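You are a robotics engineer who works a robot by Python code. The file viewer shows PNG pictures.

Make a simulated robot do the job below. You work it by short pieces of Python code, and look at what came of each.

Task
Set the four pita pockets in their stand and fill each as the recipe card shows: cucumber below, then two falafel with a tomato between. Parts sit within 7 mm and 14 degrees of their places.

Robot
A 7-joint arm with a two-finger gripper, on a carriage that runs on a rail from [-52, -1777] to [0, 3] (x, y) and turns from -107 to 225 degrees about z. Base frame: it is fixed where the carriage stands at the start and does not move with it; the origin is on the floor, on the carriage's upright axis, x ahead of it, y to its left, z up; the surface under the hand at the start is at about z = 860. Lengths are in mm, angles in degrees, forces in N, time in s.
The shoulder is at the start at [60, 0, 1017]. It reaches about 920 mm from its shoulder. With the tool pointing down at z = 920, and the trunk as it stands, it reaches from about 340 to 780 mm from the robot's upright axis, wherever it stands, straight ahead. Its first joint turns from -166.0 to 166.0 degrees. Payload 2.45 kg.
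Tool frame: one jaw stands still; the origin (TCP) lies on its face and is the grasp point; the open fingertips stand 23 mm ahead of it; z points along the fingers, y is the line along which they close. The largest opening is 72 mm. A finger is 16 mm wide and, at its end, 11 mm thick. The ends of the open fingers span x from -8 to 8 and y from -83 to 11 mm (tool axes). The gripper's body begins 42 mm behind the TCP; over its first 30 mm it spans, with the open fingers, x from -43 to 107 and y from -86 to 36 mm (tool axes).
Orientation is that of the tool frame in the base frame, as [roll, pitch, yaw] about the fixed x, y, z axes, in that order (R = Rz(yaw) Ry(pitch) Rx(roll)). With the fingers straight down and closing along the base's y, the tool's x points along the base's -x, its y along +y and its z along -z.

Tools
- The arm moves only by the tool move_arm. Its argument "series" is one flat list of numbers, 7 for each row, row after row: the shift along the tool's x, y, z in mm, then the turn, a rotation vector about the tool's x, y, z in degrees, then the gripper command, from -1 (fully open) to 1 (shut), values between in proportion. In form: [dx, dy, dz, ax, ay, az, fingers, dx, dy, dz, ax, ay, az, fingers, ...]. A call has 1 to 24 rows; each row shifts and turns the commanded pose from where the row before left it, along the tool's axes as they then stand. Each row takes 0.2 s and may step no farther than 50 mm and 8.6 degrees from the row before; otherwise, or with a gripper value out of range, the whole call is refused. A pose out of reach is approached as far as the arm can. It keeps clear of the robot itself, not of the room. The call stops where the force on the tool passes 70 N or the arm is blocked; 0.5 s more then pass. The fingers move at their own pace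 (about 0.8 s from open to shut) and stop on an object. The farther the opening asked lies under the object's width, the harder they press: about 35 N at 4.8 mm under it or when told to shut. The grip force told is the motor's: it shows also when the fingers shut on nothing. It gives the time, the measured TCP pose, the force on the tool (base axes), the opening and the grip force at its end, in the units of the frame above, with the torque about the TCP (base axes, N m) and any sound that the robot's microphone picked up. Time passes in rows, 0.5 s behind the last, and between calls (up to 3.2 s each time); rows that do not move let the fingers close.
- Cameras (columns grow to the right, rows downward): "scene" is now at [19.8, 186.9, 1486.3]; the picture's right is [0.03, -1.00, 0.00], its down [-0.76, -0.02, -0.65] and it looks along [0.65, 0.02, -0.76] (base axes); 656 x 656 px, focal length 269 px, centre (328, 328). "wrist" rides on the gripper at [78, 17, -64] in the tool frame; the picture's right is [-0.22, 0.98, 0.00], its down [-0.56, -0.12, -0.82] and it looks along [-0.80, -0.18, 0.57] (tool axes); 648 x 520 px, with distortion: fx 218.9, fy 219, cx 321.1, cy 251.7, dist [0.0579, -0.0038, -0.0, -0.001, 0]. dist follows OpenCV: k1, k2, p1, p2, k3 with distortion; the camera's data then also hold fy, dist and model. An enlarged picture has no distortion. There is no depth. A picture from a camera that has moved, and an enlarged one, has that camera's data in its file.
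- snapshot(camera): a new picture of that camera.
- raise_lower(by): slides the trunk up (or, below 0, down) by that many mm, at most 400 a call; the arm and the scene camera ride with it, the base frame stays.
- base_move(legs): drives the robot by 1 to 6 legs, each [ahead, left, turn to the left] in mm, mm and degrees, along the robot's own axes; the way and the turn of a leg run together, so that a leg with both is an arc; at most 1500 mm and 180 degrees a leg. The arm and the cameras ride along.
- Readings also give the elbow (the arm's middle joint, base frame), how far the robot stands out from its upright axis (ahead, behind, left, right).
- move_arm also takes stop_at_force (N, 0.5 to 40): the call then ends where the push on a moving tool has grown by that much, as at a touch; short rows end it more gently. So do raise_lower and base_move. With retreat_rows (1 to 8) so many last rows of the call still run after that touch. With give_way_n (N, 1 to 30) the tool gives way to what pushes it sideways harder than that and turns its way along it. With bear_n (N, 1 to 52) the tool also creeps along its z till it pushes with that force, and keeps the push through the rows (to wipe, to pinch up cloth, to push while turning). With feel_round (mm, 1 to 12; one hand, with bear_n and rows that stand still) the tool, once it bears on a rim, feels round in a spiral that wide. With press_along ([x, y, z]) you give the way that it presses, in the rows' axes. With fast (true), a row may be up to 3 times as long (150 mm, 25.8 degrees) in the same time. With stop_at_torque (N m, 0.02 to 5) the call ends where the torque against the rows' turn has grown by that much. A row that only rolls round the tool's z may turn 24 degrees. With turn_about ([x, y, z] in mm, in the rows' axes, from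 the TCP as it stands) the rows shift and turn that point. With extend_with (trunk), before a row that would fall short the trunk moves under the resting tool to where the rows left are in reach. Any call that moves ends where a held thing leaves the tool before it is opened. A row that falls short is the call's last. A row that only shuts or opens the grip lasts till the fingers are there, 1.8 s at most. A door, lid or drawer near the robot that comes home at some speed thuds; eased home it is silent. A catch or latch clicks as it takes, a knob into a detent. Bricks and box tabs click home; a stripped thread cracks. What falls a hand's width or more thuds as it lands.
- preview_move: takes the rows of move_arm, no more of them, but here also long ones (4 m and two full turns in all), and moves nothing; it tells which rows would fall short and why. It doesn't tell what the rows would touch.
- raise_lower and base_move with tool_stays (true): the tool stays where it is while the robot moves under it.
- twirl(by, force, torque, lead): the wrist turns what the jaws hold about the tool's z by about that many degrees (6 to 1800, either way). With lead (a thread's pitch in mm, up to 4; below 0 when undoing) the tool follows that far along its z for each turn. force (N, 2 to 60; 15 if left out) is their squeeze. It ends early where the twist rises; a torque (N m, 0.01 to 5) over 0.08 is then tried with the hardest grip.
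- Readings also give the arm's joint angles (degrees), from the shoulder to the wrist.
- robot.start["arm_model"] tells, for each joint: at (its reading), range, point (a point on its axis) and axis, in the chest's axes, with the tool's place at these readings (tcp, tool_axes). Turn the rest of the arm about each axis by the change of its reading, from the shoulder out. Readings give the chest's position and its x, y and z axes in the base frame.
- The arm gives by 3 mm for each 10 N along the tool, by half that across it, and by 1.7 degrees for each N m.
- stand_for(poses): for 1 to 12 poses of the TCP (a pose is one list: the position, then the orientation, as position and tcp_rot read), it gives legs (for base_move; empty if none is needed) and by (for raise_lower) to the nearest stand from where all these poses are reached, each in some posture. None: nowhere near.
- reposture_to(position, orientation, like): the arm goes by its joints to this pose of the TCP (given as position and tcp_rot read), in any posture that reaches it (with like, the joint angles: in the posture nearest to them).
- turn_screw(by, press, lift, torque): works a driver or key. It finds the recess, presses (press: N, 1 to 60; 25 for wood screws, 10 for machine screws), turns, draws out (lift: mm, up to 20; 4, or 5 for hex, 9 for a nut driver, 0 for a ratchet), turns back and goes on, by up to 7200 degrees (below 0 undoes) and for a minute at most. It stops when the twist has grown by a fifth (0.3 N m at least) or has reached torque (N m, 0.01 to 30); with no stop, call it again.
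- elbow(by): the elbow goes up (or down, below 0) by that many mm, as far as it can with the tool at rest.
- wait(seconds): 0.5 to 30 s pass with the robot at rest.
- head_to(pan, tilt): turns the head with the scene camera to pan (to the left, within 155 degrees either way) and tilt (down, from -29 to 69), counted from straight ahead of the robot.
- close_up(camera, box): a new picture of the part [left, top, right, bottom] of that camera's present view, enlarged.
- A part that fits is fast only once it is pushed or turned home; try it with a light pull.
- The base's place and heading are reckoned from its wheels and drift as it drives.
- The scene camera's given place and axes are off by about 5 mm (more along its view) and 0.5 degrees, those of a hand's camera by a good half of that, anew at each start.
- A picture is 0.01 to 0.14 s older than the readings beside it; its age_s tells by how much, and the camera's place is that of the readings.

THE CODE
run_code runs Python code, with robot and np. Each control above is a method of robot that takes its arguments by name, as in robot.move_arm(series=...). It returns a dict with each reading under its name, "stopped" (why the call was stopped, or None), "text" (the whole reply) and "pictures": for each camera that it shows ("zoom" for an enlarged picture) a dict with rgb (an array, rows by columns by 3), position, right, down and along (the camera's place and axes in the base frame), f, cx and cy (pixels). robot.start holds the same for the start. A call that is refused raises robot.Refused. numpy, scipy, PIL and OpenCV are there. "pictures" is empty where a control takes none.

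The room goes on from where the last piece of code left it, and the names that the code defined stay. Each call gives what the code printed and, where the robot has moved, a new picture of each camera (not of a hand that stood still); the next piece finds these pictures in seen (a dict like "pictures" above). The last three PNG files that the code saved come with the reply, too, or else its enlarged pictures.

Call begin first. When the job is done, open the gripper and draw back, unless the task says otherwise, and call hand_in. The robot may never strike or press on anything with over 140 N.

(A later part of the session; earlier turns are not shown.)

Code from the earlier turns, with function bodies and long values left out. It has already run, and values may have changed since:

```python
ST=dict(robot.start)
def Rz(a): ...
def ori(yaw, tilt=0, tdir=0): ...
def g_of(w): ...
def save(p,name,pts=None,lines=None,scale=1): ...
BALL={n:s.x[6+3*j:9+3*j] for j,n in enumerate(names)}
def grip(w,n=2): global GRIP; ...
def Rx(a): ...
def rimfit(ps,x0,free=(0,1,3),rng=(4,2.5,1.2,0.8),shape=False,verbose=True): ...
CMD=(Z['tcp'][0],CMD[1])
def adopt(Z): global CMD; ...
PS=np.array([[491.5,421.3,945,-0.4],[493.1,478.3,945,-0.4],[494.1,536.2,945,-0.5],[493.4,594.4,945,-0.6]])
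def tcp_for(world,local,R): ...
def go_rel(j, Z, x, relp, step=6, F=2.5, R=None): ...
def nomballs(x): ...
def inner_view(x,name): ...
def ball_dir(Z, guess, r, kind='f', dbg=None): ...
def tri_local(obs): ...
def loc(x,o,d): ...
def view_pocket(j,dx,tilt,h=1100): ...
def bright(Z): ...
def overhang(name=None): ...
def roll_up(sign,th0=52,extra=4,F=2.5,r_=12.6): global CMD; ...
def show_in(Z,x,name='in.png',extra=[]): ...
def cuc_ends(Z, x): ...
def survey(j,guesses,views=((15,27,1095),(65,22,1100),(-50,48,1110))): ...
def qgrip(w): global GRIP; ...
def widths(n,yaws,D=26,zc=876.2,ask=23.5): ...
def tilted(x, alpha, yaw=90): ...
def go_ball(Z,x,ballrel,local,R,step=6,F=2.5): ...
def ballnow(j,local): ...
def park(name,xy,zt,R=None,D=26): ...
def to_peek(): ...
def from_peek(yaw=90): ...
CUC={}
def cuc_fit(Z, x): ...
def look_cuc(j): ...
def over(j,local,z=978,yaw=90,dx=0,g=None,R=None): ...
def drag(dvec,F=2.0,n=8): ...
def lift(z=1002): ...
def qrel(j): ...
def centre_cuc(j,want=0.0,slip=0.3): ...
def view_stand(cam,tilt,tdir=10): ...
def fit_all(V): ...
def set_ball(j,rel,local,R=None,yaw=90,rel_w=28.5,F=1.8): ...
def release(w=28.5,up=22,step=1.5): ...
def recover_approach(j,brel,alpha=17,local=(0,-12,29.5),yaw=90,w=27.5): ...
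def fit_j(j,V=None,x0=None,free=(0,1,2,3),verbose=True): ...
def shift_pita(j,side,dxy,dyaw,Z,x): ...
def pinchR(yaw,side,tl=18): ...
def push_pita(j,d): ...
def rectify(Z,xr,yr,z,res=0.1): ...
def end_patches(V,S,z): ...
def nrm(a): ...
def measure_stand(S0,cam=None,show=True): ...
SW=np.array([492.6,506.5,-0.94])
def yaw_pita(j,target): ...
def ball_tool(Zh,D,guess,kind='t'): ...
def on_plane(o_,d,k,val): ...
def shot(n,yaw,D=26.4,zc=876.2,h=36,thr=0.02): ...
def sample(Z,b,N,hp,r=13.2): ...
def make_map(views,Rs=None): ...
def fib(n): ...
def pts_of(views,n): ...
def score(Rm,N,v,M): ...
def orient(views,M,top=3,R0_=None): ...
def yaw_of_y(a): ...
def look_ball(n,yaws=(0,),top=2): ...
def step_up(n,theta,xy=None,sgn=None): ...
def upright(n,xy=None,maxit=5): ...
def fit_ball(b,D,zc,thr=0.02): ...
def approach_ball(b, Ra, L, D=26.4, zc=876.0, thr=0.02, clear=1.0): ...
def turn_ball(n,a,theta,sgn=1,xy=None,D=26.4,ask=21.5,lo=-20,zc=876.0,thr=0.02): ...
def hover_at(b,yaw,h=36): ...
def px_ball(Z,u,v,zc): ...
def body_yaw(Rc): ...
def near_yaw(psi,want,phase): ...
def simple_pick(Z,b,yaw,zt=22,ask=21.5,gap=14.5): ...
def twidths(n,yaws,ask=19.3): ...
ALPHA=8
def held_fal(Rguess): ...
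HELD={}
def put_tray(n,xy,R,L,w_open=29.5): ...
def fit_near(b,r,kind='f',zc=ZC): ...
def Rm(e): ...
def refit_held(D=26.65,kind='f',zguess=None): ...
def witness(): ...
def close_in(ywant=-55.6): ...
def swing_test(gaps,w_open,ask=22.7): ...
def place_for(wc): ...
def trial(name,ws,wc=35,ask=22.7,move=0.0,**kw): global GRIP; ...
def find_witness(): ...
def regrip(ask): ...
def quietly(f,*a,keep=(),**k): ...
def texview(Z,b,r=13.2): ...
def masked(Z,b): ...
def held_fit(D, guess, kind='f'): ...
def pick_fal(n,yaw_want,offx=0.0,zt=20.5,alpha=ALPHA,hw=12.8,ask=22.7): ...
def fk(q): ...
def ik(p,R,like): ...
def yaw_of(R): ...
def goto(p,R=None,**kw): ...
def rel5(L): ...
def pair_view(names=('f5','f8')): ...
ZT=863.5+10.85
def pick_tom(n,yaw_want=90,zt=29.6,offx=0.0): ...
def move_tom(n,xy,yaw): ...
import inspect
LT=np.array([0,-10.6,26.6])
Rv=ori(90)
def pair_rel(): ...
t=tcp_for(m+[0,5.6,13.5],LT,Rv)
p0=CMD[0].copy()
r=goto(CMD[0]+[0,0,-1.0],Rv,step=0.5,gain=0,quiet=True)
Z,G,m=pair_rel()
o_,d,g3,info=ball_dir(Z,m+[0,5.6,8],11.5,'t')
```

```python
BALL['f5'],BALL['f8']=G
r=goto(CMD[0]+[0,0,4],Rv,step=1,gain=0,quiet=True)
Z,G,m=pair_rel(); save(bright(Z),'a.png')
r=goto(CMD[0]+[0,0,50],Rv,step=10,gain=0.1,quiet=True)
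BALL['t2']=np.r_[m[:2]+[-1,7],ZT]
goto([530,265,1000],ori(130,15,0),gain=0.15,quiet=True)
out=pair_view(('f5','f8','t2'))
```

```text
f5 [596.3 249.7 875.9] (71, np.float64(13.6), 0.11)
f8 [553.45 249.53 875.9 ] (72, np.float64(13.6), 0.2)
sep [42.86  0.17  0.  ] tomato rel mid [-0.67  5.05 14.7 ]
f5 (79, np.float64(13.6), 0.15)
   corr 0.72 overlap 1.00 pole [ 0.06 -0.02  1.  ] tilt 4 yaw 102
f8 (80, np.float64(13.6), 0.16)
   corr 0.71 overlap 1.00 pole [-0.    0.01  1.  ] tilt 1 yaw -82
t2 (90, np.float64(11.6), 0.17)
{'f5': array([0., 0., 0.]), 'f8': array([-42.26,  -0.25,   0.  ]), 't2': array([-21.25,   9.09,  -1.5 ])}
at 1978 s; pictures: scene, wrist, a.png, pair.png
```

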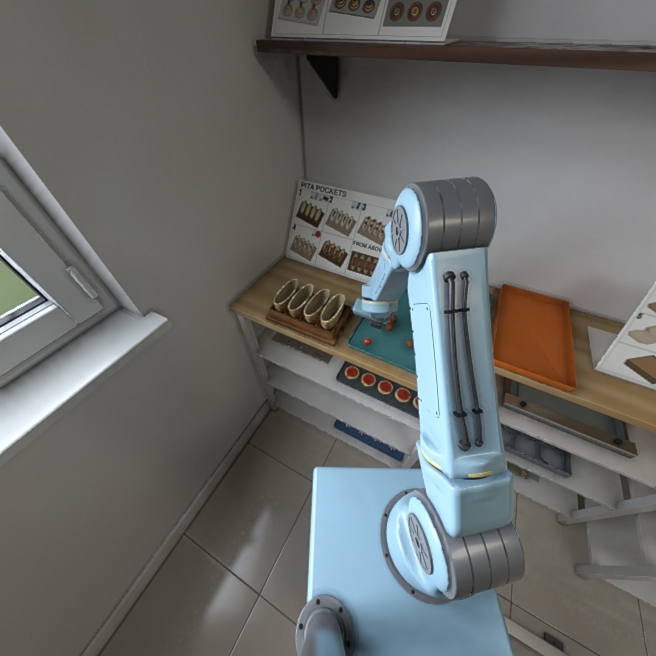

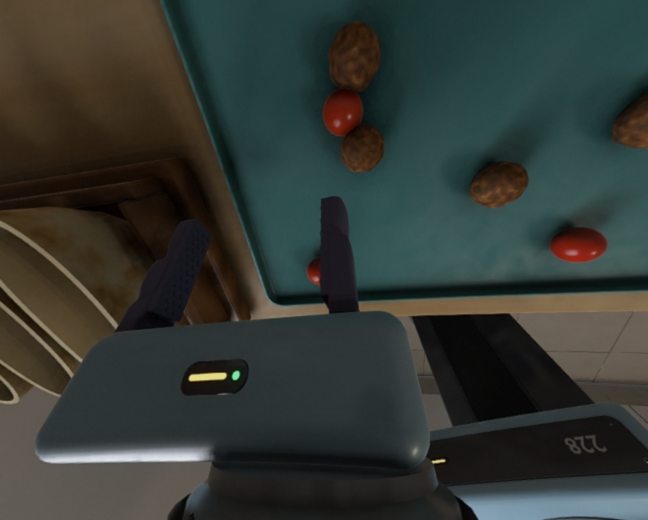

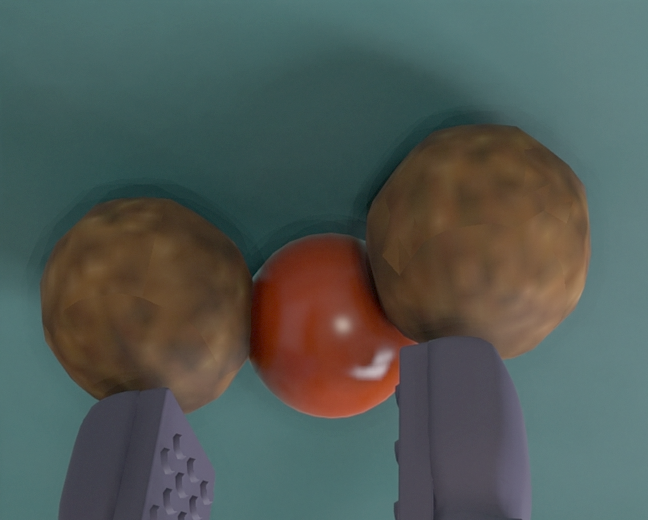

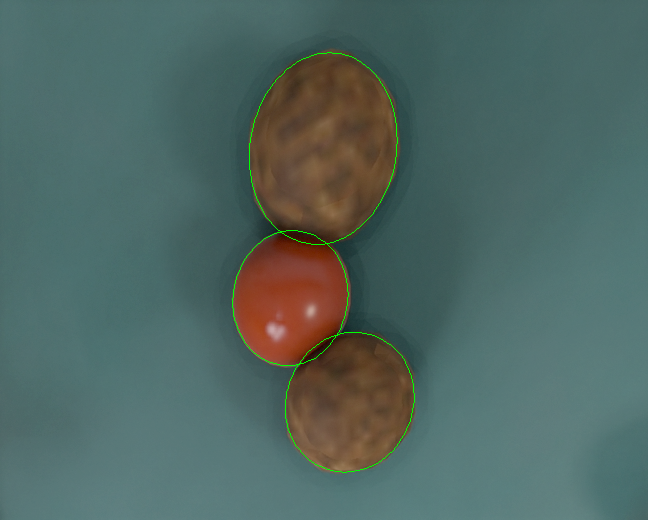

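```python
goto([480,400,1040],ori(160,20,10),gain=0.15,quiet=True)
S,off=measure_stand(SW)
for j in range(4): look_cuc(j)
print(PS)
```

```text
stand [492.76 506.85  -0.97   1.02] res 2.7 match [0.48 0.91 0.83 0.83 0.95 0.9 ]
[[ 0.89  1.48  1.15]
 [ 0.53 -0.28 -0.73]
 [-1.67 -1.26  0.54]
 [-0.32 -1.28  1.86]]
rim [491.79 423.24 944.58   0.19   0.     0.  ] n 259 mad 0.08 
pocket 0 rel slot [0.6  2.23] cucumber centre [ 0.98 -0.09] size 43.9 11.4
rim [492.53 479.26 944.55  -1.66   0.     0.  ] n 257 mad 0.08 
pocket 1 rel slot [0.39 1.26] cucumber centre [0.79 0.37] size 44.1 11.7
rim [491.14 534.14 944.84  -0.33   0.     0.  ] n 269 mad 0.08 
pocket 2 rel slot [-1.93 -0.85] cucumber centre [ 0.41 -0.51] size 44.1 11.5
rim [493.21 592.9  944.84   1.09   0.     0.  ] n 266 mad 0.07 
pocket 3 rel slot [-0.8   0.91] cucumber centre [ 0.63 -0.49] size 44.3 11.8
[[491.79 423.24 945.     0.19]
 [492.53 479.26 945.    -1.66]
 [491.14 534.14 945.    -0.33]
 [493.21 592.9  945.     1.09]]
at 1985 s; pictures: scene, wrist, c1.png, c2.png, c3.png
```

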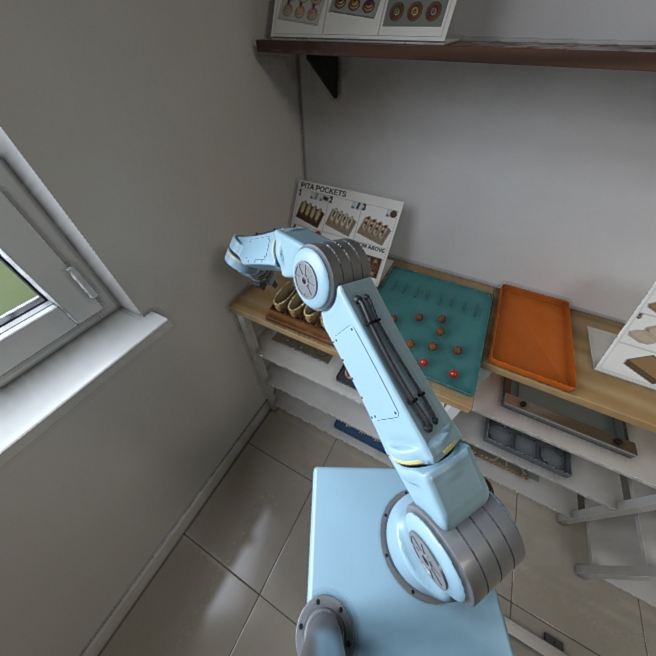

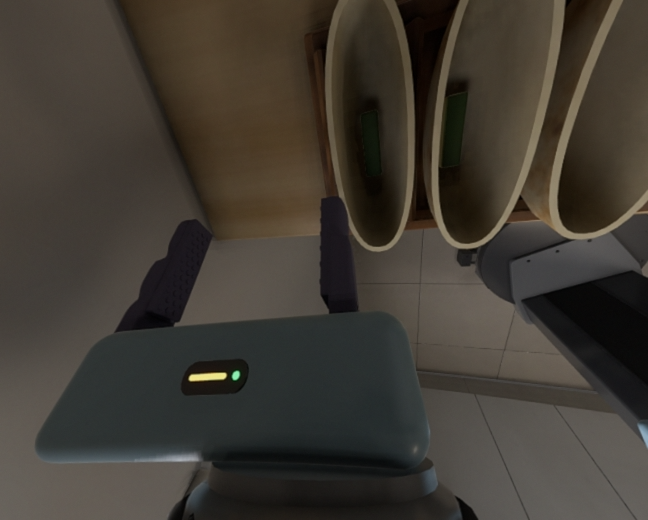

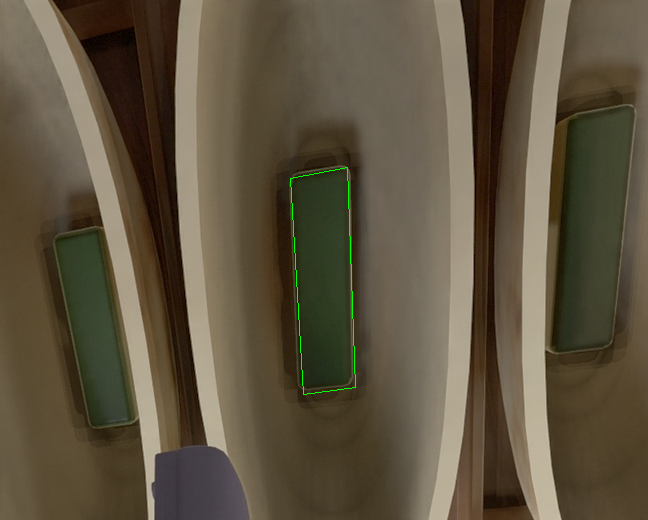

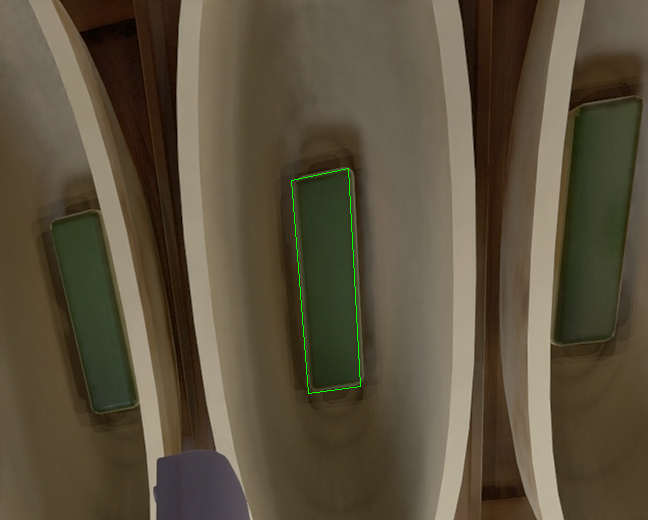

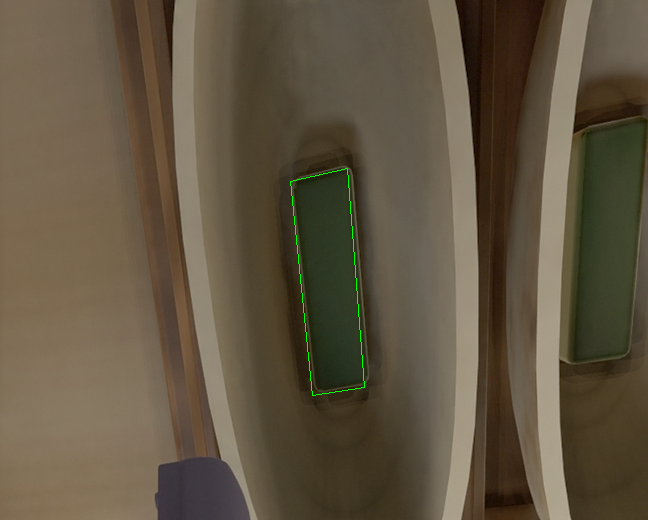

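```python
offs=[]
for dc in ([6,-8],[0,-20],[12,5],[-5,8],[15,-25]):
    S,off=measure_stand(SW,cam=[SW[0]+dc[0],SW[1]+dc[1],1200]); offs.append(off)
print(np.mean(offs,0),np.std(offs,0))
```

```text
stand [491.93 507.92  -0.89   1.02] res 2.6 match [0.49 0.9  0.83 0.86 0.95 0.9 ]
[[ 0.97  1.64  1.22]
 [ 0.6  -0.16 -0.71]
 [-1.63 -1.15  0.51]
 [-0.25 -1.12  1.77]]
stand [493.13 505.88  -0.91   1.02] res 1.8 match [0.81 0.9  0.63 0.54 0.91 0.89]
[[ 1.07  1.66  1.2 ]
 [ 0.58 -0.1  -0.69]
 [-1.7  -1.02  0.58]
 [-0.39 -1.02  1.87]]
stand [492.85 506.64  -0.92   1.02] res 0.5 match [0.55 0.87 0.64 0.86 0.95 0.69]
[[ 0.99  1.93  1.26]
 [ 0.51  0.13 -0.61]
 [-1.82 -0.91  0.67]
 [-0.6  -1.03  1.97]]
stand [492.49 507.52  -0.93   1.02] res 6.8 match [0.5  0.87 0.45 0.84 0.93 0.76]
[[ 1.1   1.75  1.23]
 [ 0.75  0.06 -0.64]
 [-1.65 -0.94  0.64]
 [-0.34 -1.01  1.9 ]]
stand [493.65 506.55  -1.01   1.02] res 3.3 match [0.77 0.89 0.73 0.44 0.92 0.9 ]
[[ 0.78  1.75  1.22]
 [ 0.38  0.02 -0.66]
 [-1.92 -0.87  0.64]
 [-0.67 -0.79  1.94]]
[[ 0.98  1.75  1.22]
 [ 0.56 -0.01 -0.66]
 [-1.74 -0.98  0.61]
 [-0.45 -0.99  1.89]] [[0.11 0.1  0.02]
 [0.12 0.11 0.03]
 [0.11 0.1  0.06]
 [0.16 0.11 0.07]]
at 1989 s; pictures: scene, wrist, ends.png
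```

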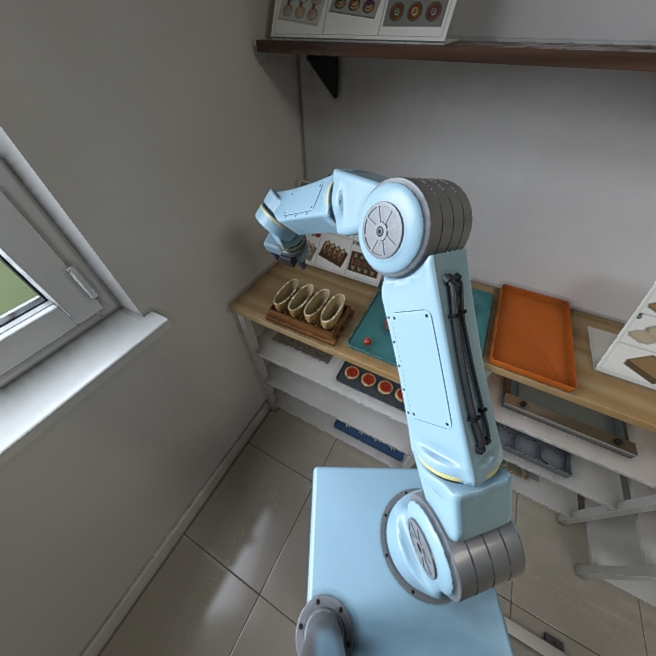

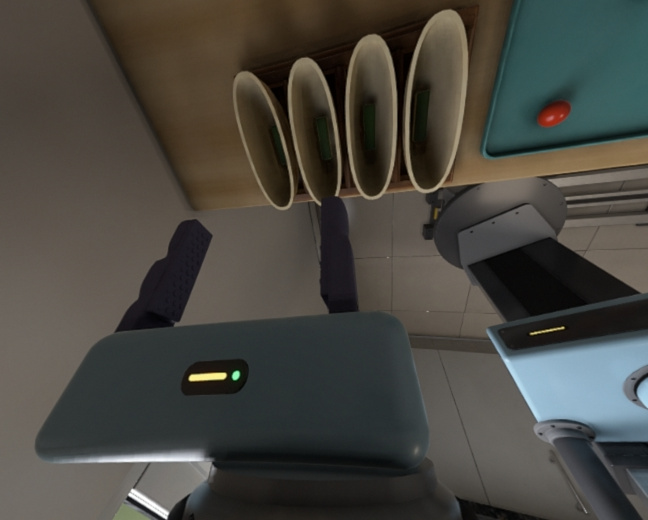

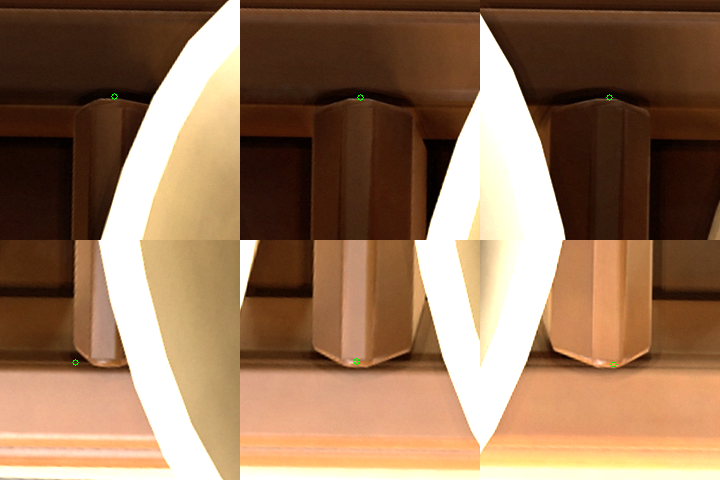

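```python
def push2(j,d):
    # slide pita j by d along its x, pushing its end from inside
    sg=np.sign(d); x0=-31 if sg<0 else 21
    Z,x=over(j,[0,0,23],g=g_of(10),dx=x0-sg*6)
    r=go_rel(j,Z,x,[x0-sg*4,0,-21],step=6,F=2.5); assert not r['stopped']
    Z,x,q=qrel(j); r=go_rel(j,Z,x,[x0,0,-21],step=2,F=2.5); Z,x,q0=qrel(j); print(q0,x[:4])
    moved=0; cmd=0; Rp=Rz(x[3])
    for it in range(10):
        stp=float(np.clip(abs(d)-moved,0.5,1.5)); p,R=CMD
        r=goto(p+Rp@np.array([sg*stp,0,0]),R,step=0.5,gain=0,stop_at_force=3,quiet=True); cmd+=stp; assert not r['stopped']
        Z,x,q=qrel(j); moved=cmd-sg*(q[0]-q0[0]); print('  ',q,x[:4],'moved',round(moved,1))
        PS[j,:2]=x[:2]
        if moved>abs(d)-0.3: break
    p,R=CMD; goto(p+Rp@np.array([-sg*5,0,3]),R,step=2,gain=0,quiet=True); lift()
from_peek(90)
quietly(push2,2,1.7,keep=('moved','['))
quietly(push2,0,-1.0,keep=('moved','['))
to_peek()
S,off=measure_stand(SW,cam=[SW[0]+12,SW[1]+5,1200])
```

```text
rim [491.29 536.09 945.12  -0.34   0.     0.  ] n 276 mad 0.13 
[ 20.72   0.09 -20.62] [491.59 534.08 944.17   0.13]
   [ 22.89   0.2  -20.84] [490.81 533.78 946.26   0.02] moved -0.7
   [ 23.76  -0.13 -21.3 ] [493.45 534.03 945.6    0.03] moved -0.0
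   [ 25.32   2.53 -21.95] [493.97 532.63 945.97  -2.5 ] moved -0.1
   [ 25.47   3.41 -22.28] [494.92 530.71 946.86  -1.51] moved 1.2
   [ 24.05   3.16 -21.35] [496.45 530.21 946.05   0.21] moved 3.2
rim [491.35 424.33 944.63   0.16   0.     0.  ] n 262 mad 0.12 
[-30.71  -0.19 -20.74] [491.24 423.87 945.32  -0.07]
   [-31.97  -0.6  -20.56] [491.41 423.77 945.21  -0.06] moved -0.3
   [-33.14  -0.41 -20.56] [491.67 424.02 946.62   0.15] moved -0.2
   [-34.2   -0.47 -20.5 ] [492.16 422.57 945.86  -0.05] moved -0.1
   [-35.06  -0.86 -20.46] [492.8  423.99 945.27  -0.05] moved 0.1
   [-35.83   1.66 -21.41] [492.08 422.77 946.81  -0.58] moved 0.2
   [-36.05   0.73 -21.09] [491.   421.93 946.86  -0.56] moved 0.8
stand [493.78 506.01  -1.08   1.02] res 0.4 match [0.56 0.86 0.65 0.87 0.96 0.69]
[[-0.32  1.91  1.24]
 [ 0.47  0.04 -0.6 ]
 [-0.08 -3.96  2.59]
 [-0.61 -0.81  1.96]]
at 2021 s; pictures: scene, wrist, pita.png, ends.png
```

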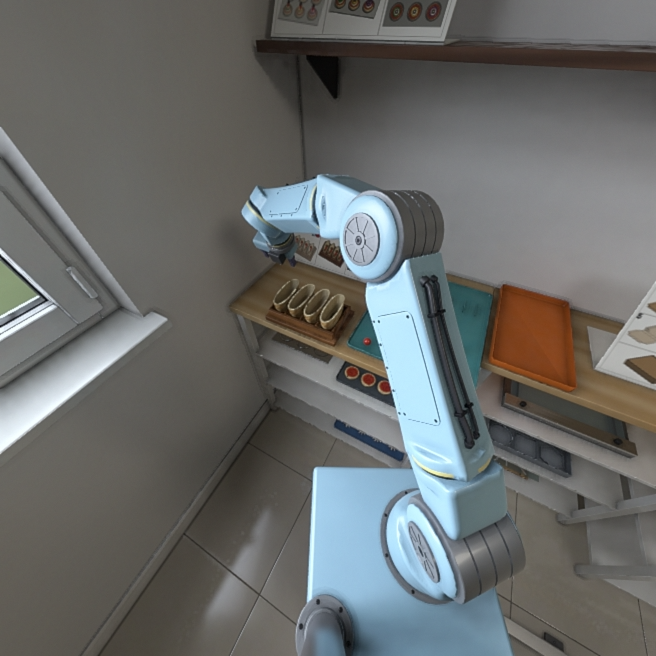

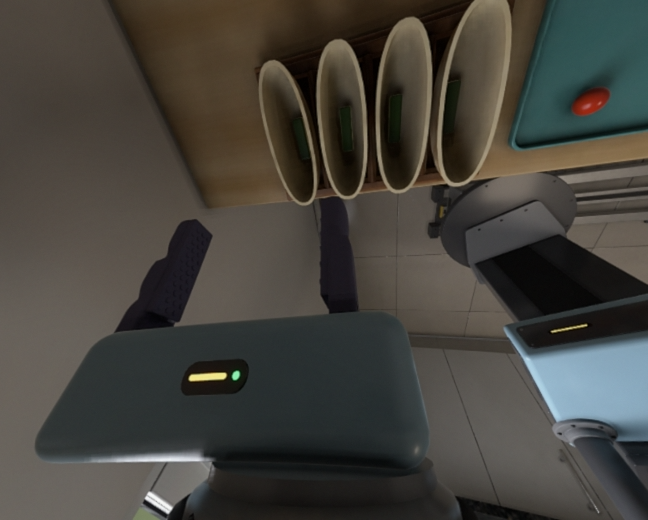

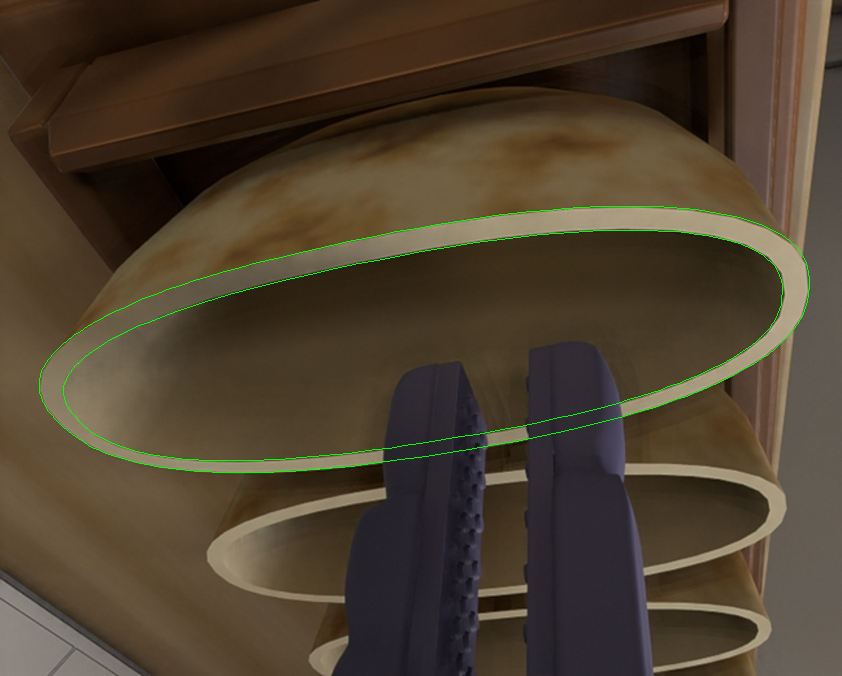

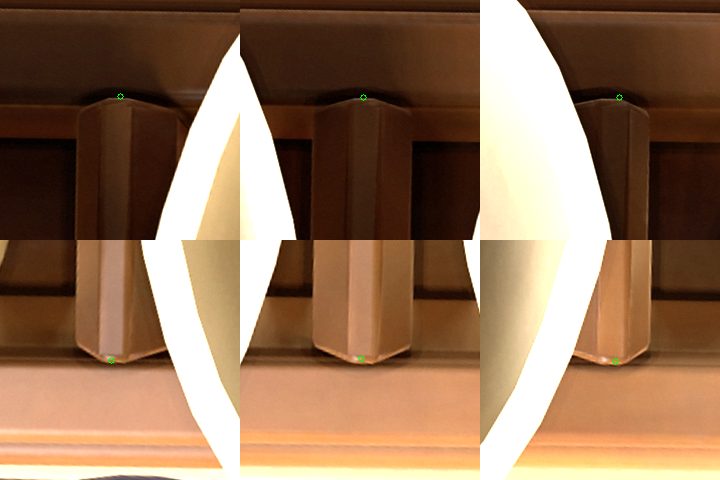

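```python
look_cuc(2); look_cuc(0)
def drag_y(j,d,F=2.0):
    Z,x=over(j,[0,0,23],g=g_of(2))
    r=go_rel(j,Z,x,[-1,CUC[j][1],-48.7+23+6],step=6,F=2.5); assert not r['stopped']
    Z,x,q=qrel(j)
    r=go_rel(j,Z,x,[-1,CUC[j][1],-48.7+23-4],step=1.0,F=1.5); assert r['stopped']
    drag([0,0,0],n=2,F=F); Z,x,q0=qrel(j); print('start',q0,x[:4]); cmd=0; moved=0; sg=np.sign(d)
    for it in range(6):
        stp=float(np.clip(abs(d)-moved,0.6,1.5))
        r=drag(Rz(x[3])@np.array([0,sg*stp,0]),n=5,F=F); cmd+=stp; Z,x,q=qrel(j); moved=cmd-sg*(q[1]-q0[1])
        print('   ',q,'pita',x[:4],r['wrist_force'],'moved',round(moved,1)); PS[j,:2]=x[:2]
        if moved>abs(d)-0.4 or abs(q[1]-q0[1])>2.5: break
    lift()
from_peek(90)
quietly(drag_y,2,3.8,keep=('moved','start'))
to_peek()
S,off=measure_stand(SW,cam=[SW[0]+12,SW[1]+5,1200]); look_cuc(2);
```

```text
rim [496.39 530.93 951.72  -0.6    0.     0.  ] n 81 mad 0.38 
pocket 2 rel slot [ 3.33 -4.06] cucumber centre [-2.86  3.6 ] size 42.9 11.5
rim [491.48 424.59 943.48   0.22   0.     0.  ] n 257 mad 0.08 
pocket 0 rel slot [0.28 3.58] cucumber centre [ 1.   -0.03] size 44.2 11.5
start [ -0.88   4.9  -24.18] [495.07 530.8  945.97   0.21]
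    [ -0.27   8.83 -26.63] pita [492.53 529.03 946.33   1.77] [-0.8, -0.2, 2.6] moved -2.4
stand [491.48 507.99  -0.92   1.02] res 0.5 match [0.55 0.86 0.77 0.88 0.95 0.72]
[[-0.3   2.1   1.24]
 [ 0.52  0.01 -0.63]
 [ 0.09 -7.31 -2.14]
 [-0.49 -1.17  1.9 ]]
rim [490.62 529.28 940.13  -2.94   0.     0.  ] n 113 mad 0.31 
pocket 2 rel slot [-2.45 -5.72] cucumber centre [1.6  6.03] size 45.0 9.8
at 2043 s; pictures: scene, wrist, pita.png, ends.png, c2.png
```

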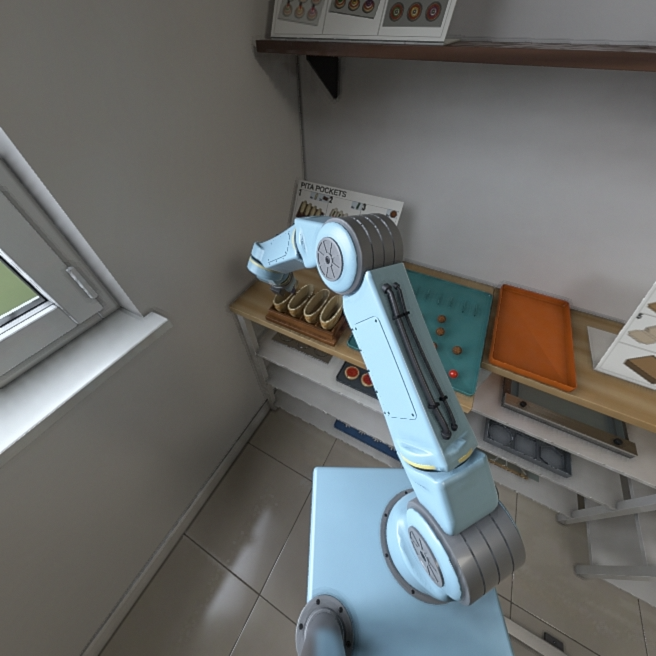

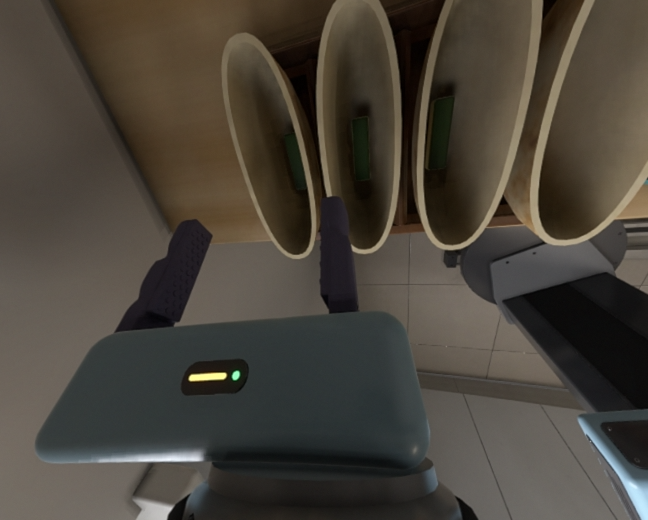

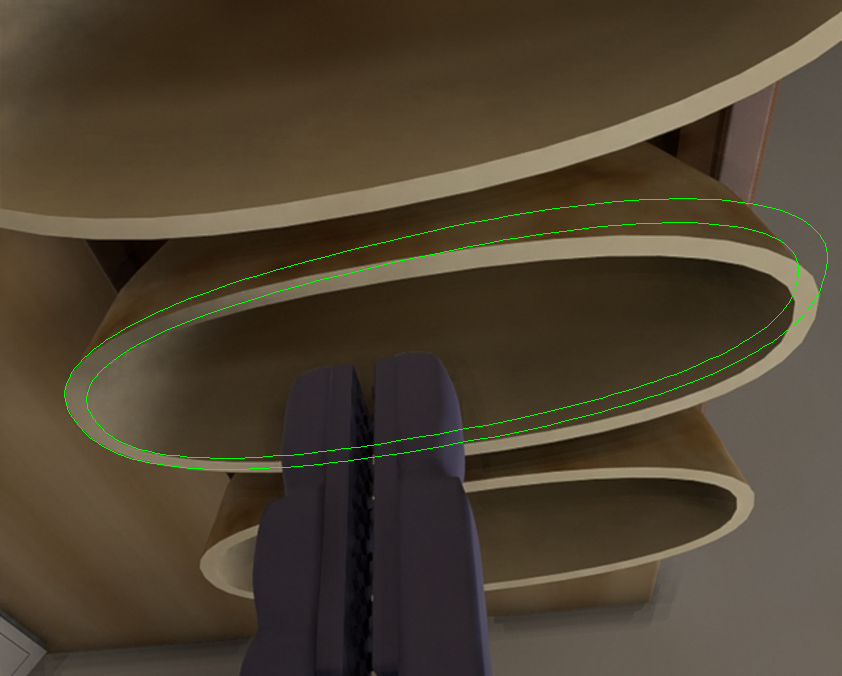

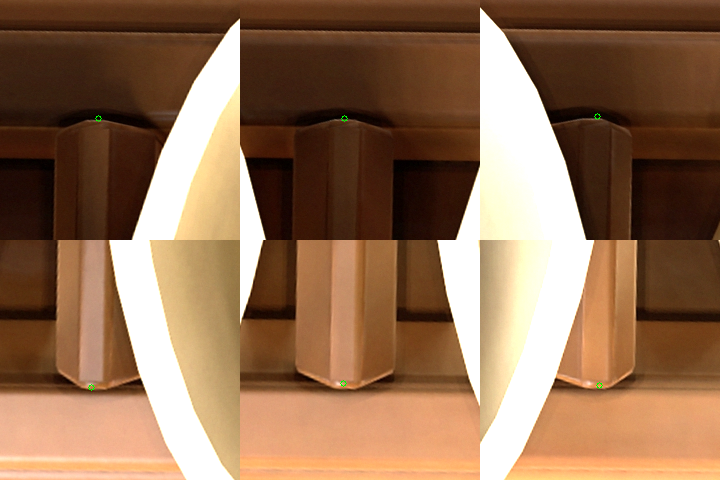

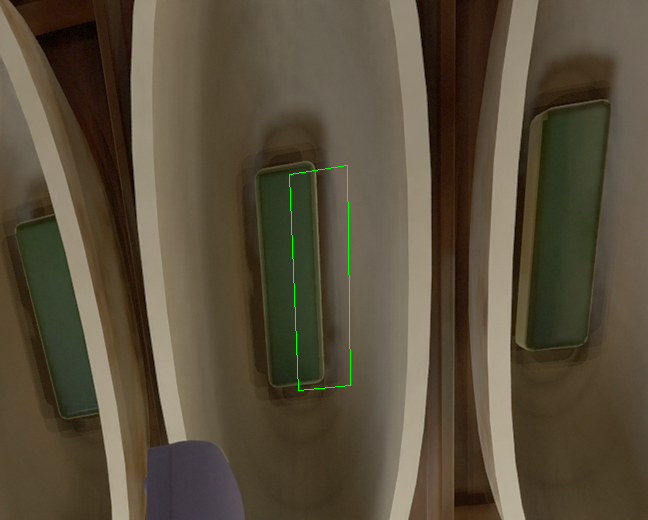

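```python
PS[2]=[492.8,536,945,-0.5]
look_cuc(2); look_cuc(2)
S,off=measure_stand(SW,cam=[SW[0]+12,SW[1]+5,1200])
```

```text
rim [494.75 535.14 944.62  -2.08   0.     0.  ] n 259 mad 0.07 
pocket 2 rel slot [1.69 0.15] cucumber centre [-0.15  0.71] size 44.1 11.5
rim [494.36 535.88 944.45  -2.03   0.     0.  ] n 259 mad 0.08 
pocket 2 rel slot [1.29 0.88] cucumber centre [-0.2   0.64] size 44.1 11.5
stand [492.26 508.14  -0.92   1.02] res 0.4 match [0.54 0.87 0.8  0.86 0.95 0.79]
[[-0.3   2.11  1.23]
 [ 0.54  0.09 -0.63]
 [ 0.95 -0.47 -1.16]
 [-0.48 -0.95  1.88]]
at 2045 s; pictures: scene, wrist, c2.png, ends.png
```

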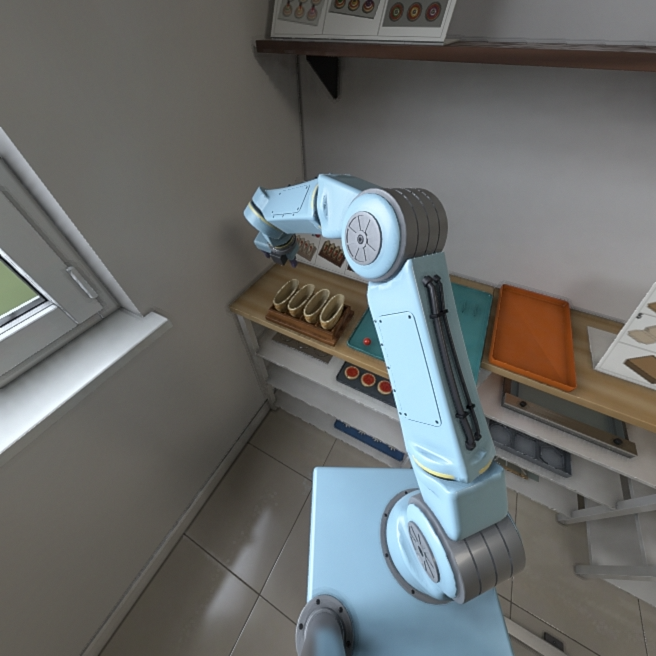

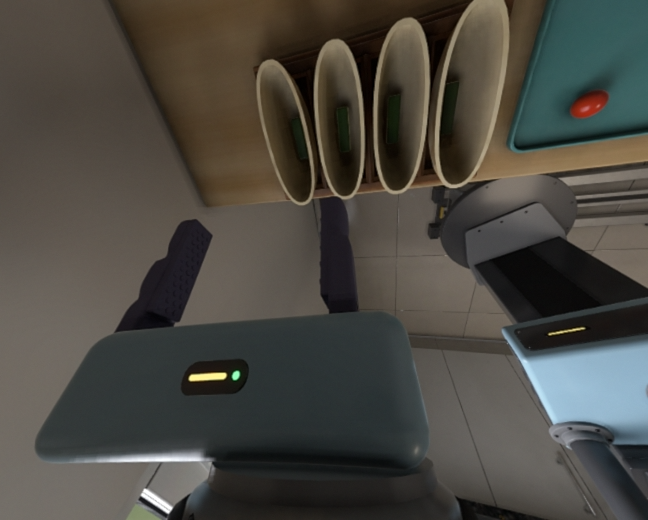

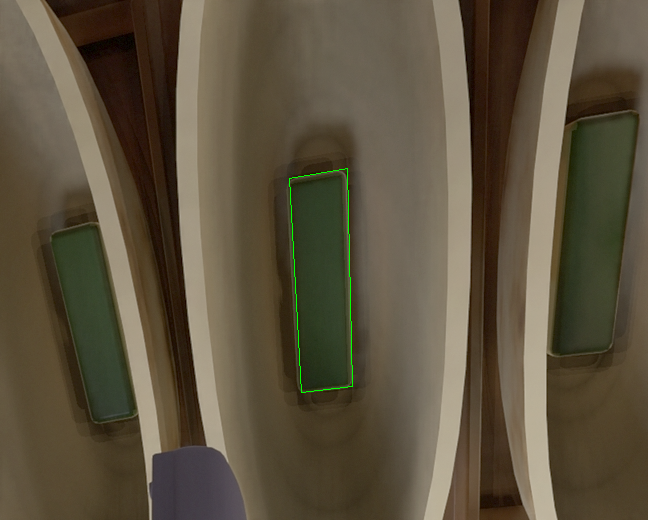

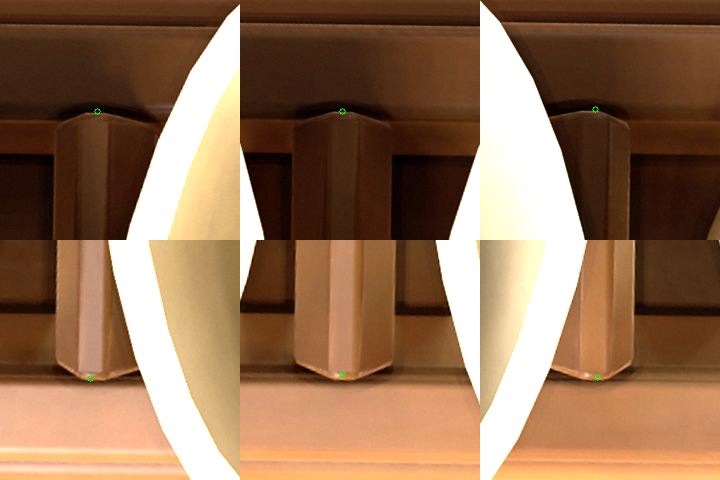

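```python
src=inspect.getsource(rimfit).replace('def rimfit(','def _rimfit(').replace("    if verbose: print('rim'","    global NFIT; NFIT=(len(s.fun),float(np.median(np.abs(s.fun))))\n    if verbose: print('rim'")
exec(src)
def rimfit(ps,x0,**k):
    x=_rimfit(ps,x0,**k); best=(NFIT,x)
    if NFIT[0]<170 or NFIT[1]>0.22:
        k2=dict(k,verbose=False)
        for dy in (-6,-3,3,6):
            for dyaw in (-2,0,2):
                y=np.array(x0,float).copy(); y[1]+=dy; y[3]+=dyaw
                try: x=_rimfit(ps,y,**k2)
                except Exception: continue
                if NFIT[0]/(NFIT[1]+0.2)>best[0][0]/(best[0][1]+0.2): best=(NFIT,x)
        print('!! weak rim fit; best',best[0],best[1][:4])
    return best[1]
from_peek(90)
quietly(centre_cuc,0,0.15,keep=('start','pita'))
quietly(centre_cuc,1,-0.25,keep=('start','pita'))
to_peek(); look_cuc(0); look_cuc(1)
S,off=measure_stand(SW,cam=[SW[0]+12,SW[1]+5,1200])
```

```text
pocket 0 start [ -1.13   2.61 -25.96] pita [490.31 422.67 946.16  -0.96]
    [ -3.27   2.41 -25.81] pita [492.29 421.76 945.1   -0.84] [-0.8, -0.1, 0.1]
pocket 1 start [  0.8   -0.09 -25.02] pita [492.76 477.33 946.27  -1.93]
    [ -1.63   1.57 -25.82] pita [492.19 477.41 946.6   -2.49] [-0.4, 0.1, 0.1]
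rim [491.3  423.66 945.76   0.06   0.     0.  ] n 265 mad 0.08 
pocket 0 rel slot [0.1  2.65] cucumber centre [-0.49 -0.27] size 43.8 11.4
rim [491.85 478.93 944.43  -1.63   0.     0.  ] n 272 mad 0.08 
pocket 1 rel slot [-0.28  0.92] cucumber centre [0.33 0.5 ] size 44.0 11.6
stand [492.13 505.55  -0.98   1.02] res 0.5 match [0.56 0.87 0.86 0.87 0.94 0.76]
[[-0.67  1.88  1.22]
 [-0.41  0.45 -0.67]
 [ 0.92 -0.57 -1.16]
 [-0.48 -1.    1.93]]
at 2080 s; pictures: scene, wrist, c0.png, c1.png, ends.png
```

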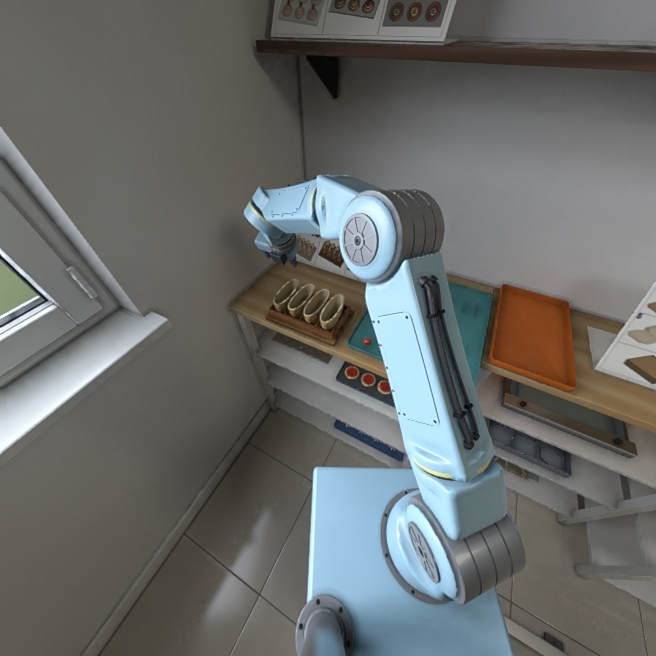

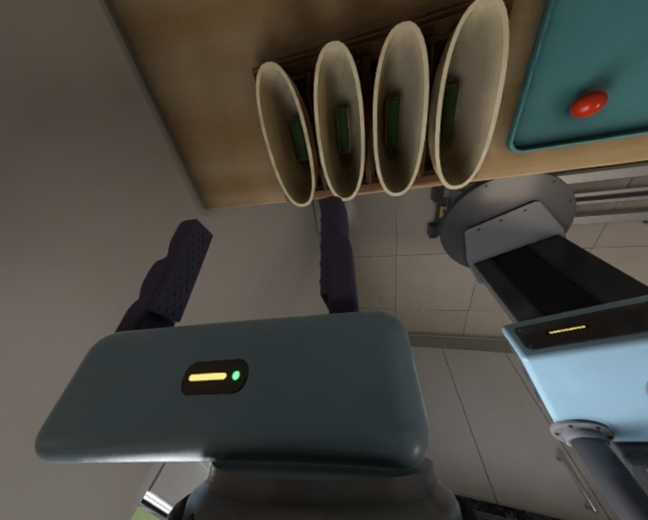

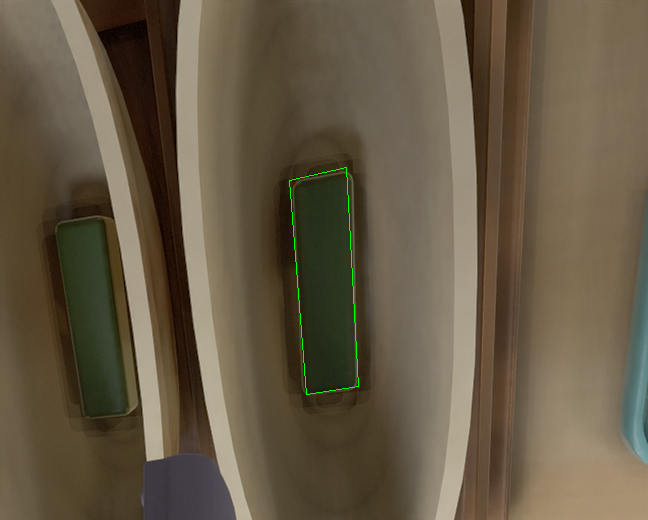

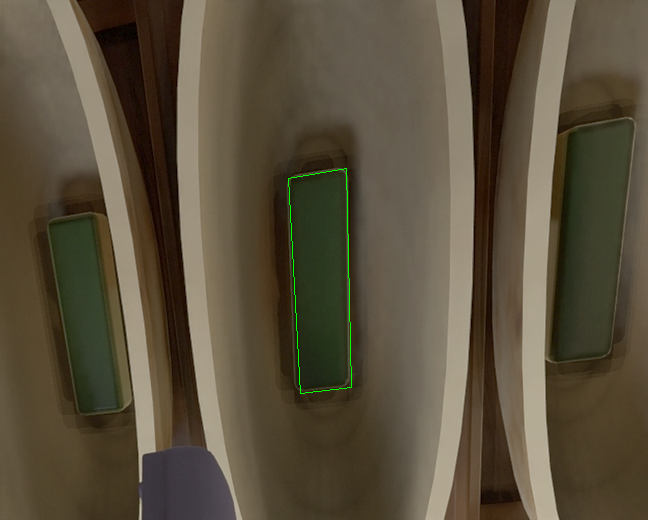

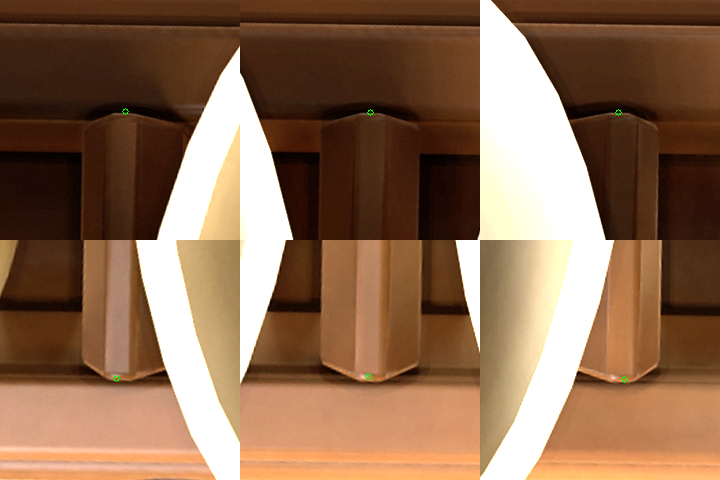

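```python
from_peek(0)
j=0; Rp=pinchR(PS[j,3],-1); t=PS[j,:3]+Rz(PS[j,3])@np.array([-3,-18,3.7])-Rp[:,2]*34
goto(t+[0,0,25],Rp,g=g_of(10),gain=0.15,quiet=True); goto(t,Rp,step=10,gain=0.1,quiet=True)
Z,x=fit_j(0)
shift_pita(0,-1,np.array([0.9,-1.8]),-0.8,Z,x)
to_peek(); look_cuc(0)
S,off=measure_stand(SW,cam=[SW[0]+12,SW[1]+5,1200])
```

```text
rim [489.24 423.69 944.82   0.28   0.     0.  ] n 211 mad 0.12 
rim [490.06 423.46 946.27   0.08   0.     0.  ] n 200 mad 0.14 
[ -0.86 -15.46   1.95]
grip ask 1.0 -> 4.0 gf 32.3 F [0.1, -0.9, -1.0] None
rim [491.7  423.23 946.49  -0.73  -0.3    0.45] n 193 mad 0.14 
[-0.4, 0.2, -0.3]
rim [491.99 421.48 945.99  -1.25  -0.3    0.48] n 194 mad 0.14 
grip ask 10 -> 9.8 gf 0.4 F [-0.2, 0.0, 1.3] None
at [475.8 397.9 983.8] err [-1.08 -3.69  0.98] aerr [0.04 0.27 0.1 ] F [-0.3, -0.3, 0.2] w 9.8 gf 0.1 stop None J [-31  38 -16 102  -8  30  38]
rim [493.22 421.95 944.4   -1.26   0.     0.  ] n 209 mad 0.11 
at [ 478.9  398.  1031.2] err [-1.1  -3.41  1.2 ] aerr [ 0.4   0.03 -0.2 ] F [-1.2, -0.7, -0.1] w 9.8 gf 0.1 stop None J [-17  36  -1  92 -14  55   6]
rim [492.18 419.16 943.84  -1.06   0.     0.  ] n 257 mad 0.08 
pocket 0 rel slot [ 0.98 -1.85] cucumber centre [-0.43 -0.38] size 43.9 11.4
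stand [492.11 508.27  -0.87   1.02] res 0.5 match [0.56 0.87 0.88 0.88 0.95 0.8 ]
[[ 0.18 -0.83 -0.31]
 [-0.39  0.38 -0.68]
 [ 0.96 -0.61 -1.2 ]
 [-0.44 -1.07  1.9 ]]
at 2106 s; pictures: scene, wrist, c0.png, ends.png
```

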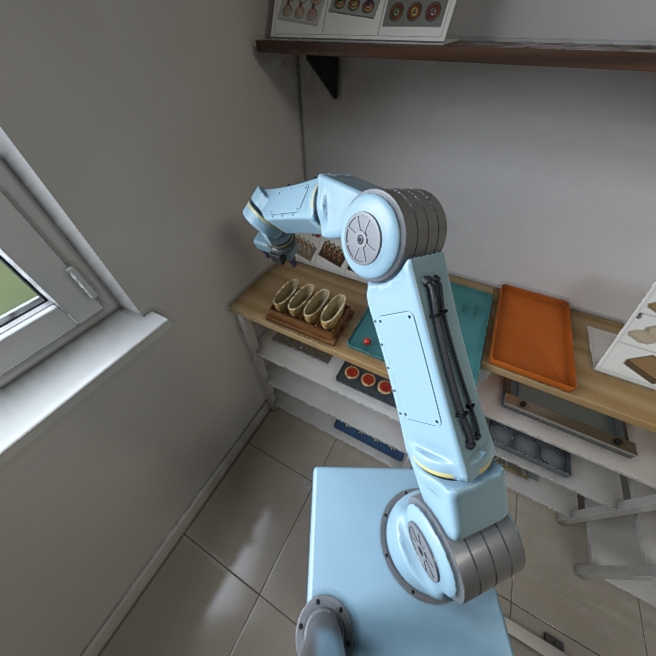

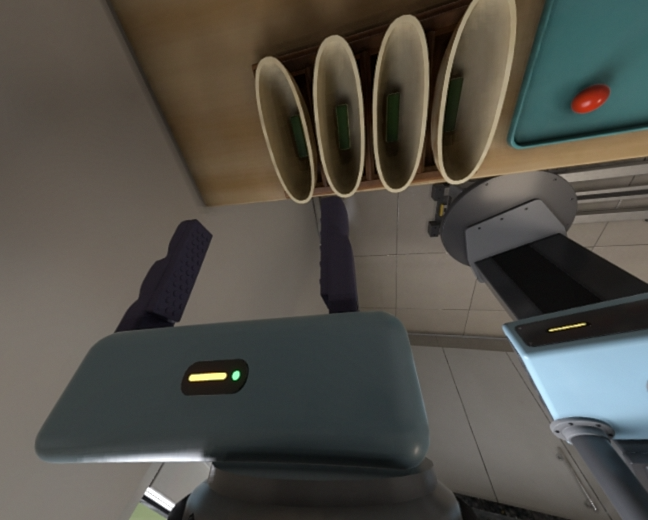

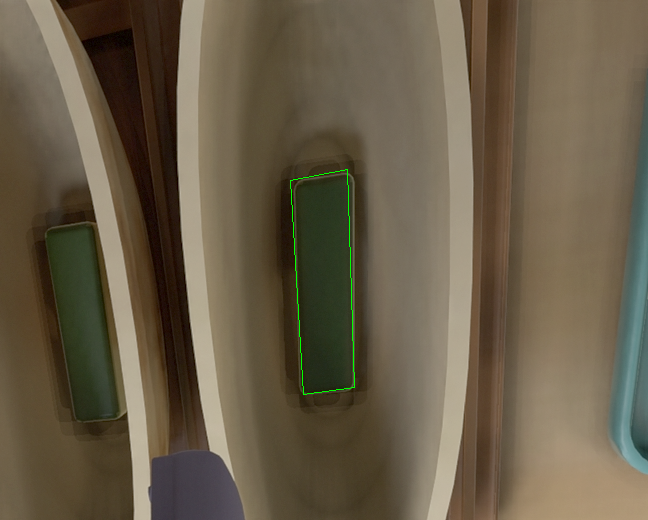

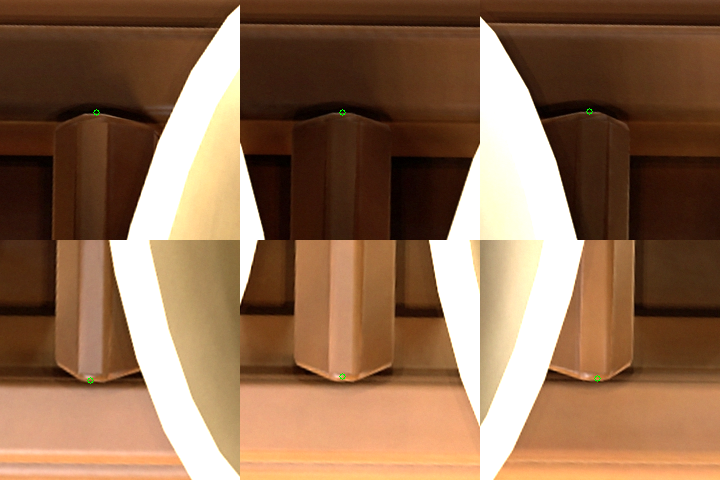

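```python
from_peek(0)
L=pick_fal('f7',-80,offx=-0.7); L=np.array([L[0],-HELD['w']/2-0.1,L[2]]); LH=L
j=0; Rr=ori(-90+PS[j,3]-HELD['cy'])@Rx(-ALPHA)
Z,x,q,Rr=set_ball(j,[CUC[j][0]+20.6,-0.7],L,R=Rr)
print(ST['joint angles'],ST['width'],ST['grasp_force'])
```

```text
ball [536.81 107.28 875.9 ] D 26.57 q 0.011
   corr 0.87 overlap 1.00 pole [-0.01  0.    1.  ] tilt 0 yaw -52
ball [536.67 106.19 875.9 ] D 26.8 q 0.013
ball [536.7  104.64 875.9 ] D 27.13 q 0.032
pre [  0.44 -13.93  19.53] size [  0.24 -14.01  19.73] q 0.02
pre [ -0.18 -13.79  19.76] size [  0.14 -13.67  19.44] q 0.01
pre [ -0.27 -13.64  20.38] size [ -0.34 -13.67  20.45] q 0.01
grip ask 22.7 -> 25.4 gf 18.6 F [0.4, -1.0, 1.1] None
HELD f7 w 25.4 gf 19.8 L [  0.   -12.75  20.43] z est [20.5 20.4] q 0.01 corr 0.76 lean x,y [ 0.4 -1.3] corner off 0.8
at [ 526.4  349.4 1005.1] err [-3.6 -0.6  0.1] aerr [-0.11 -0.3  -0.08] F [-0.3, -1.5, -0.6] w 25.4 gf 19.0 stop None J [-33  43 -34  92  11  54  94]
rim [490.75 420.39 944.21  -1.43   0.     0.  ] n 270 mad 0.12 
rim [490.38 420.02 945.14  -1.37   0.     0.  ] n 264 mad 0.1 
   point rel [ 18.3   -1.1  -21.64]
rim [490.02 421.12 945.39  -1.48   0.     0.  ] n 253 mad 0.11 
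   point rel [ 19.59  -0.17 -30.65]
[-34.6, 52.0, -30.2, 85.5, 13.6, 50.5, 100.6] 25.4 19.2
at 2134 s; pictures: scene, wrist, h.png, pita.png
```

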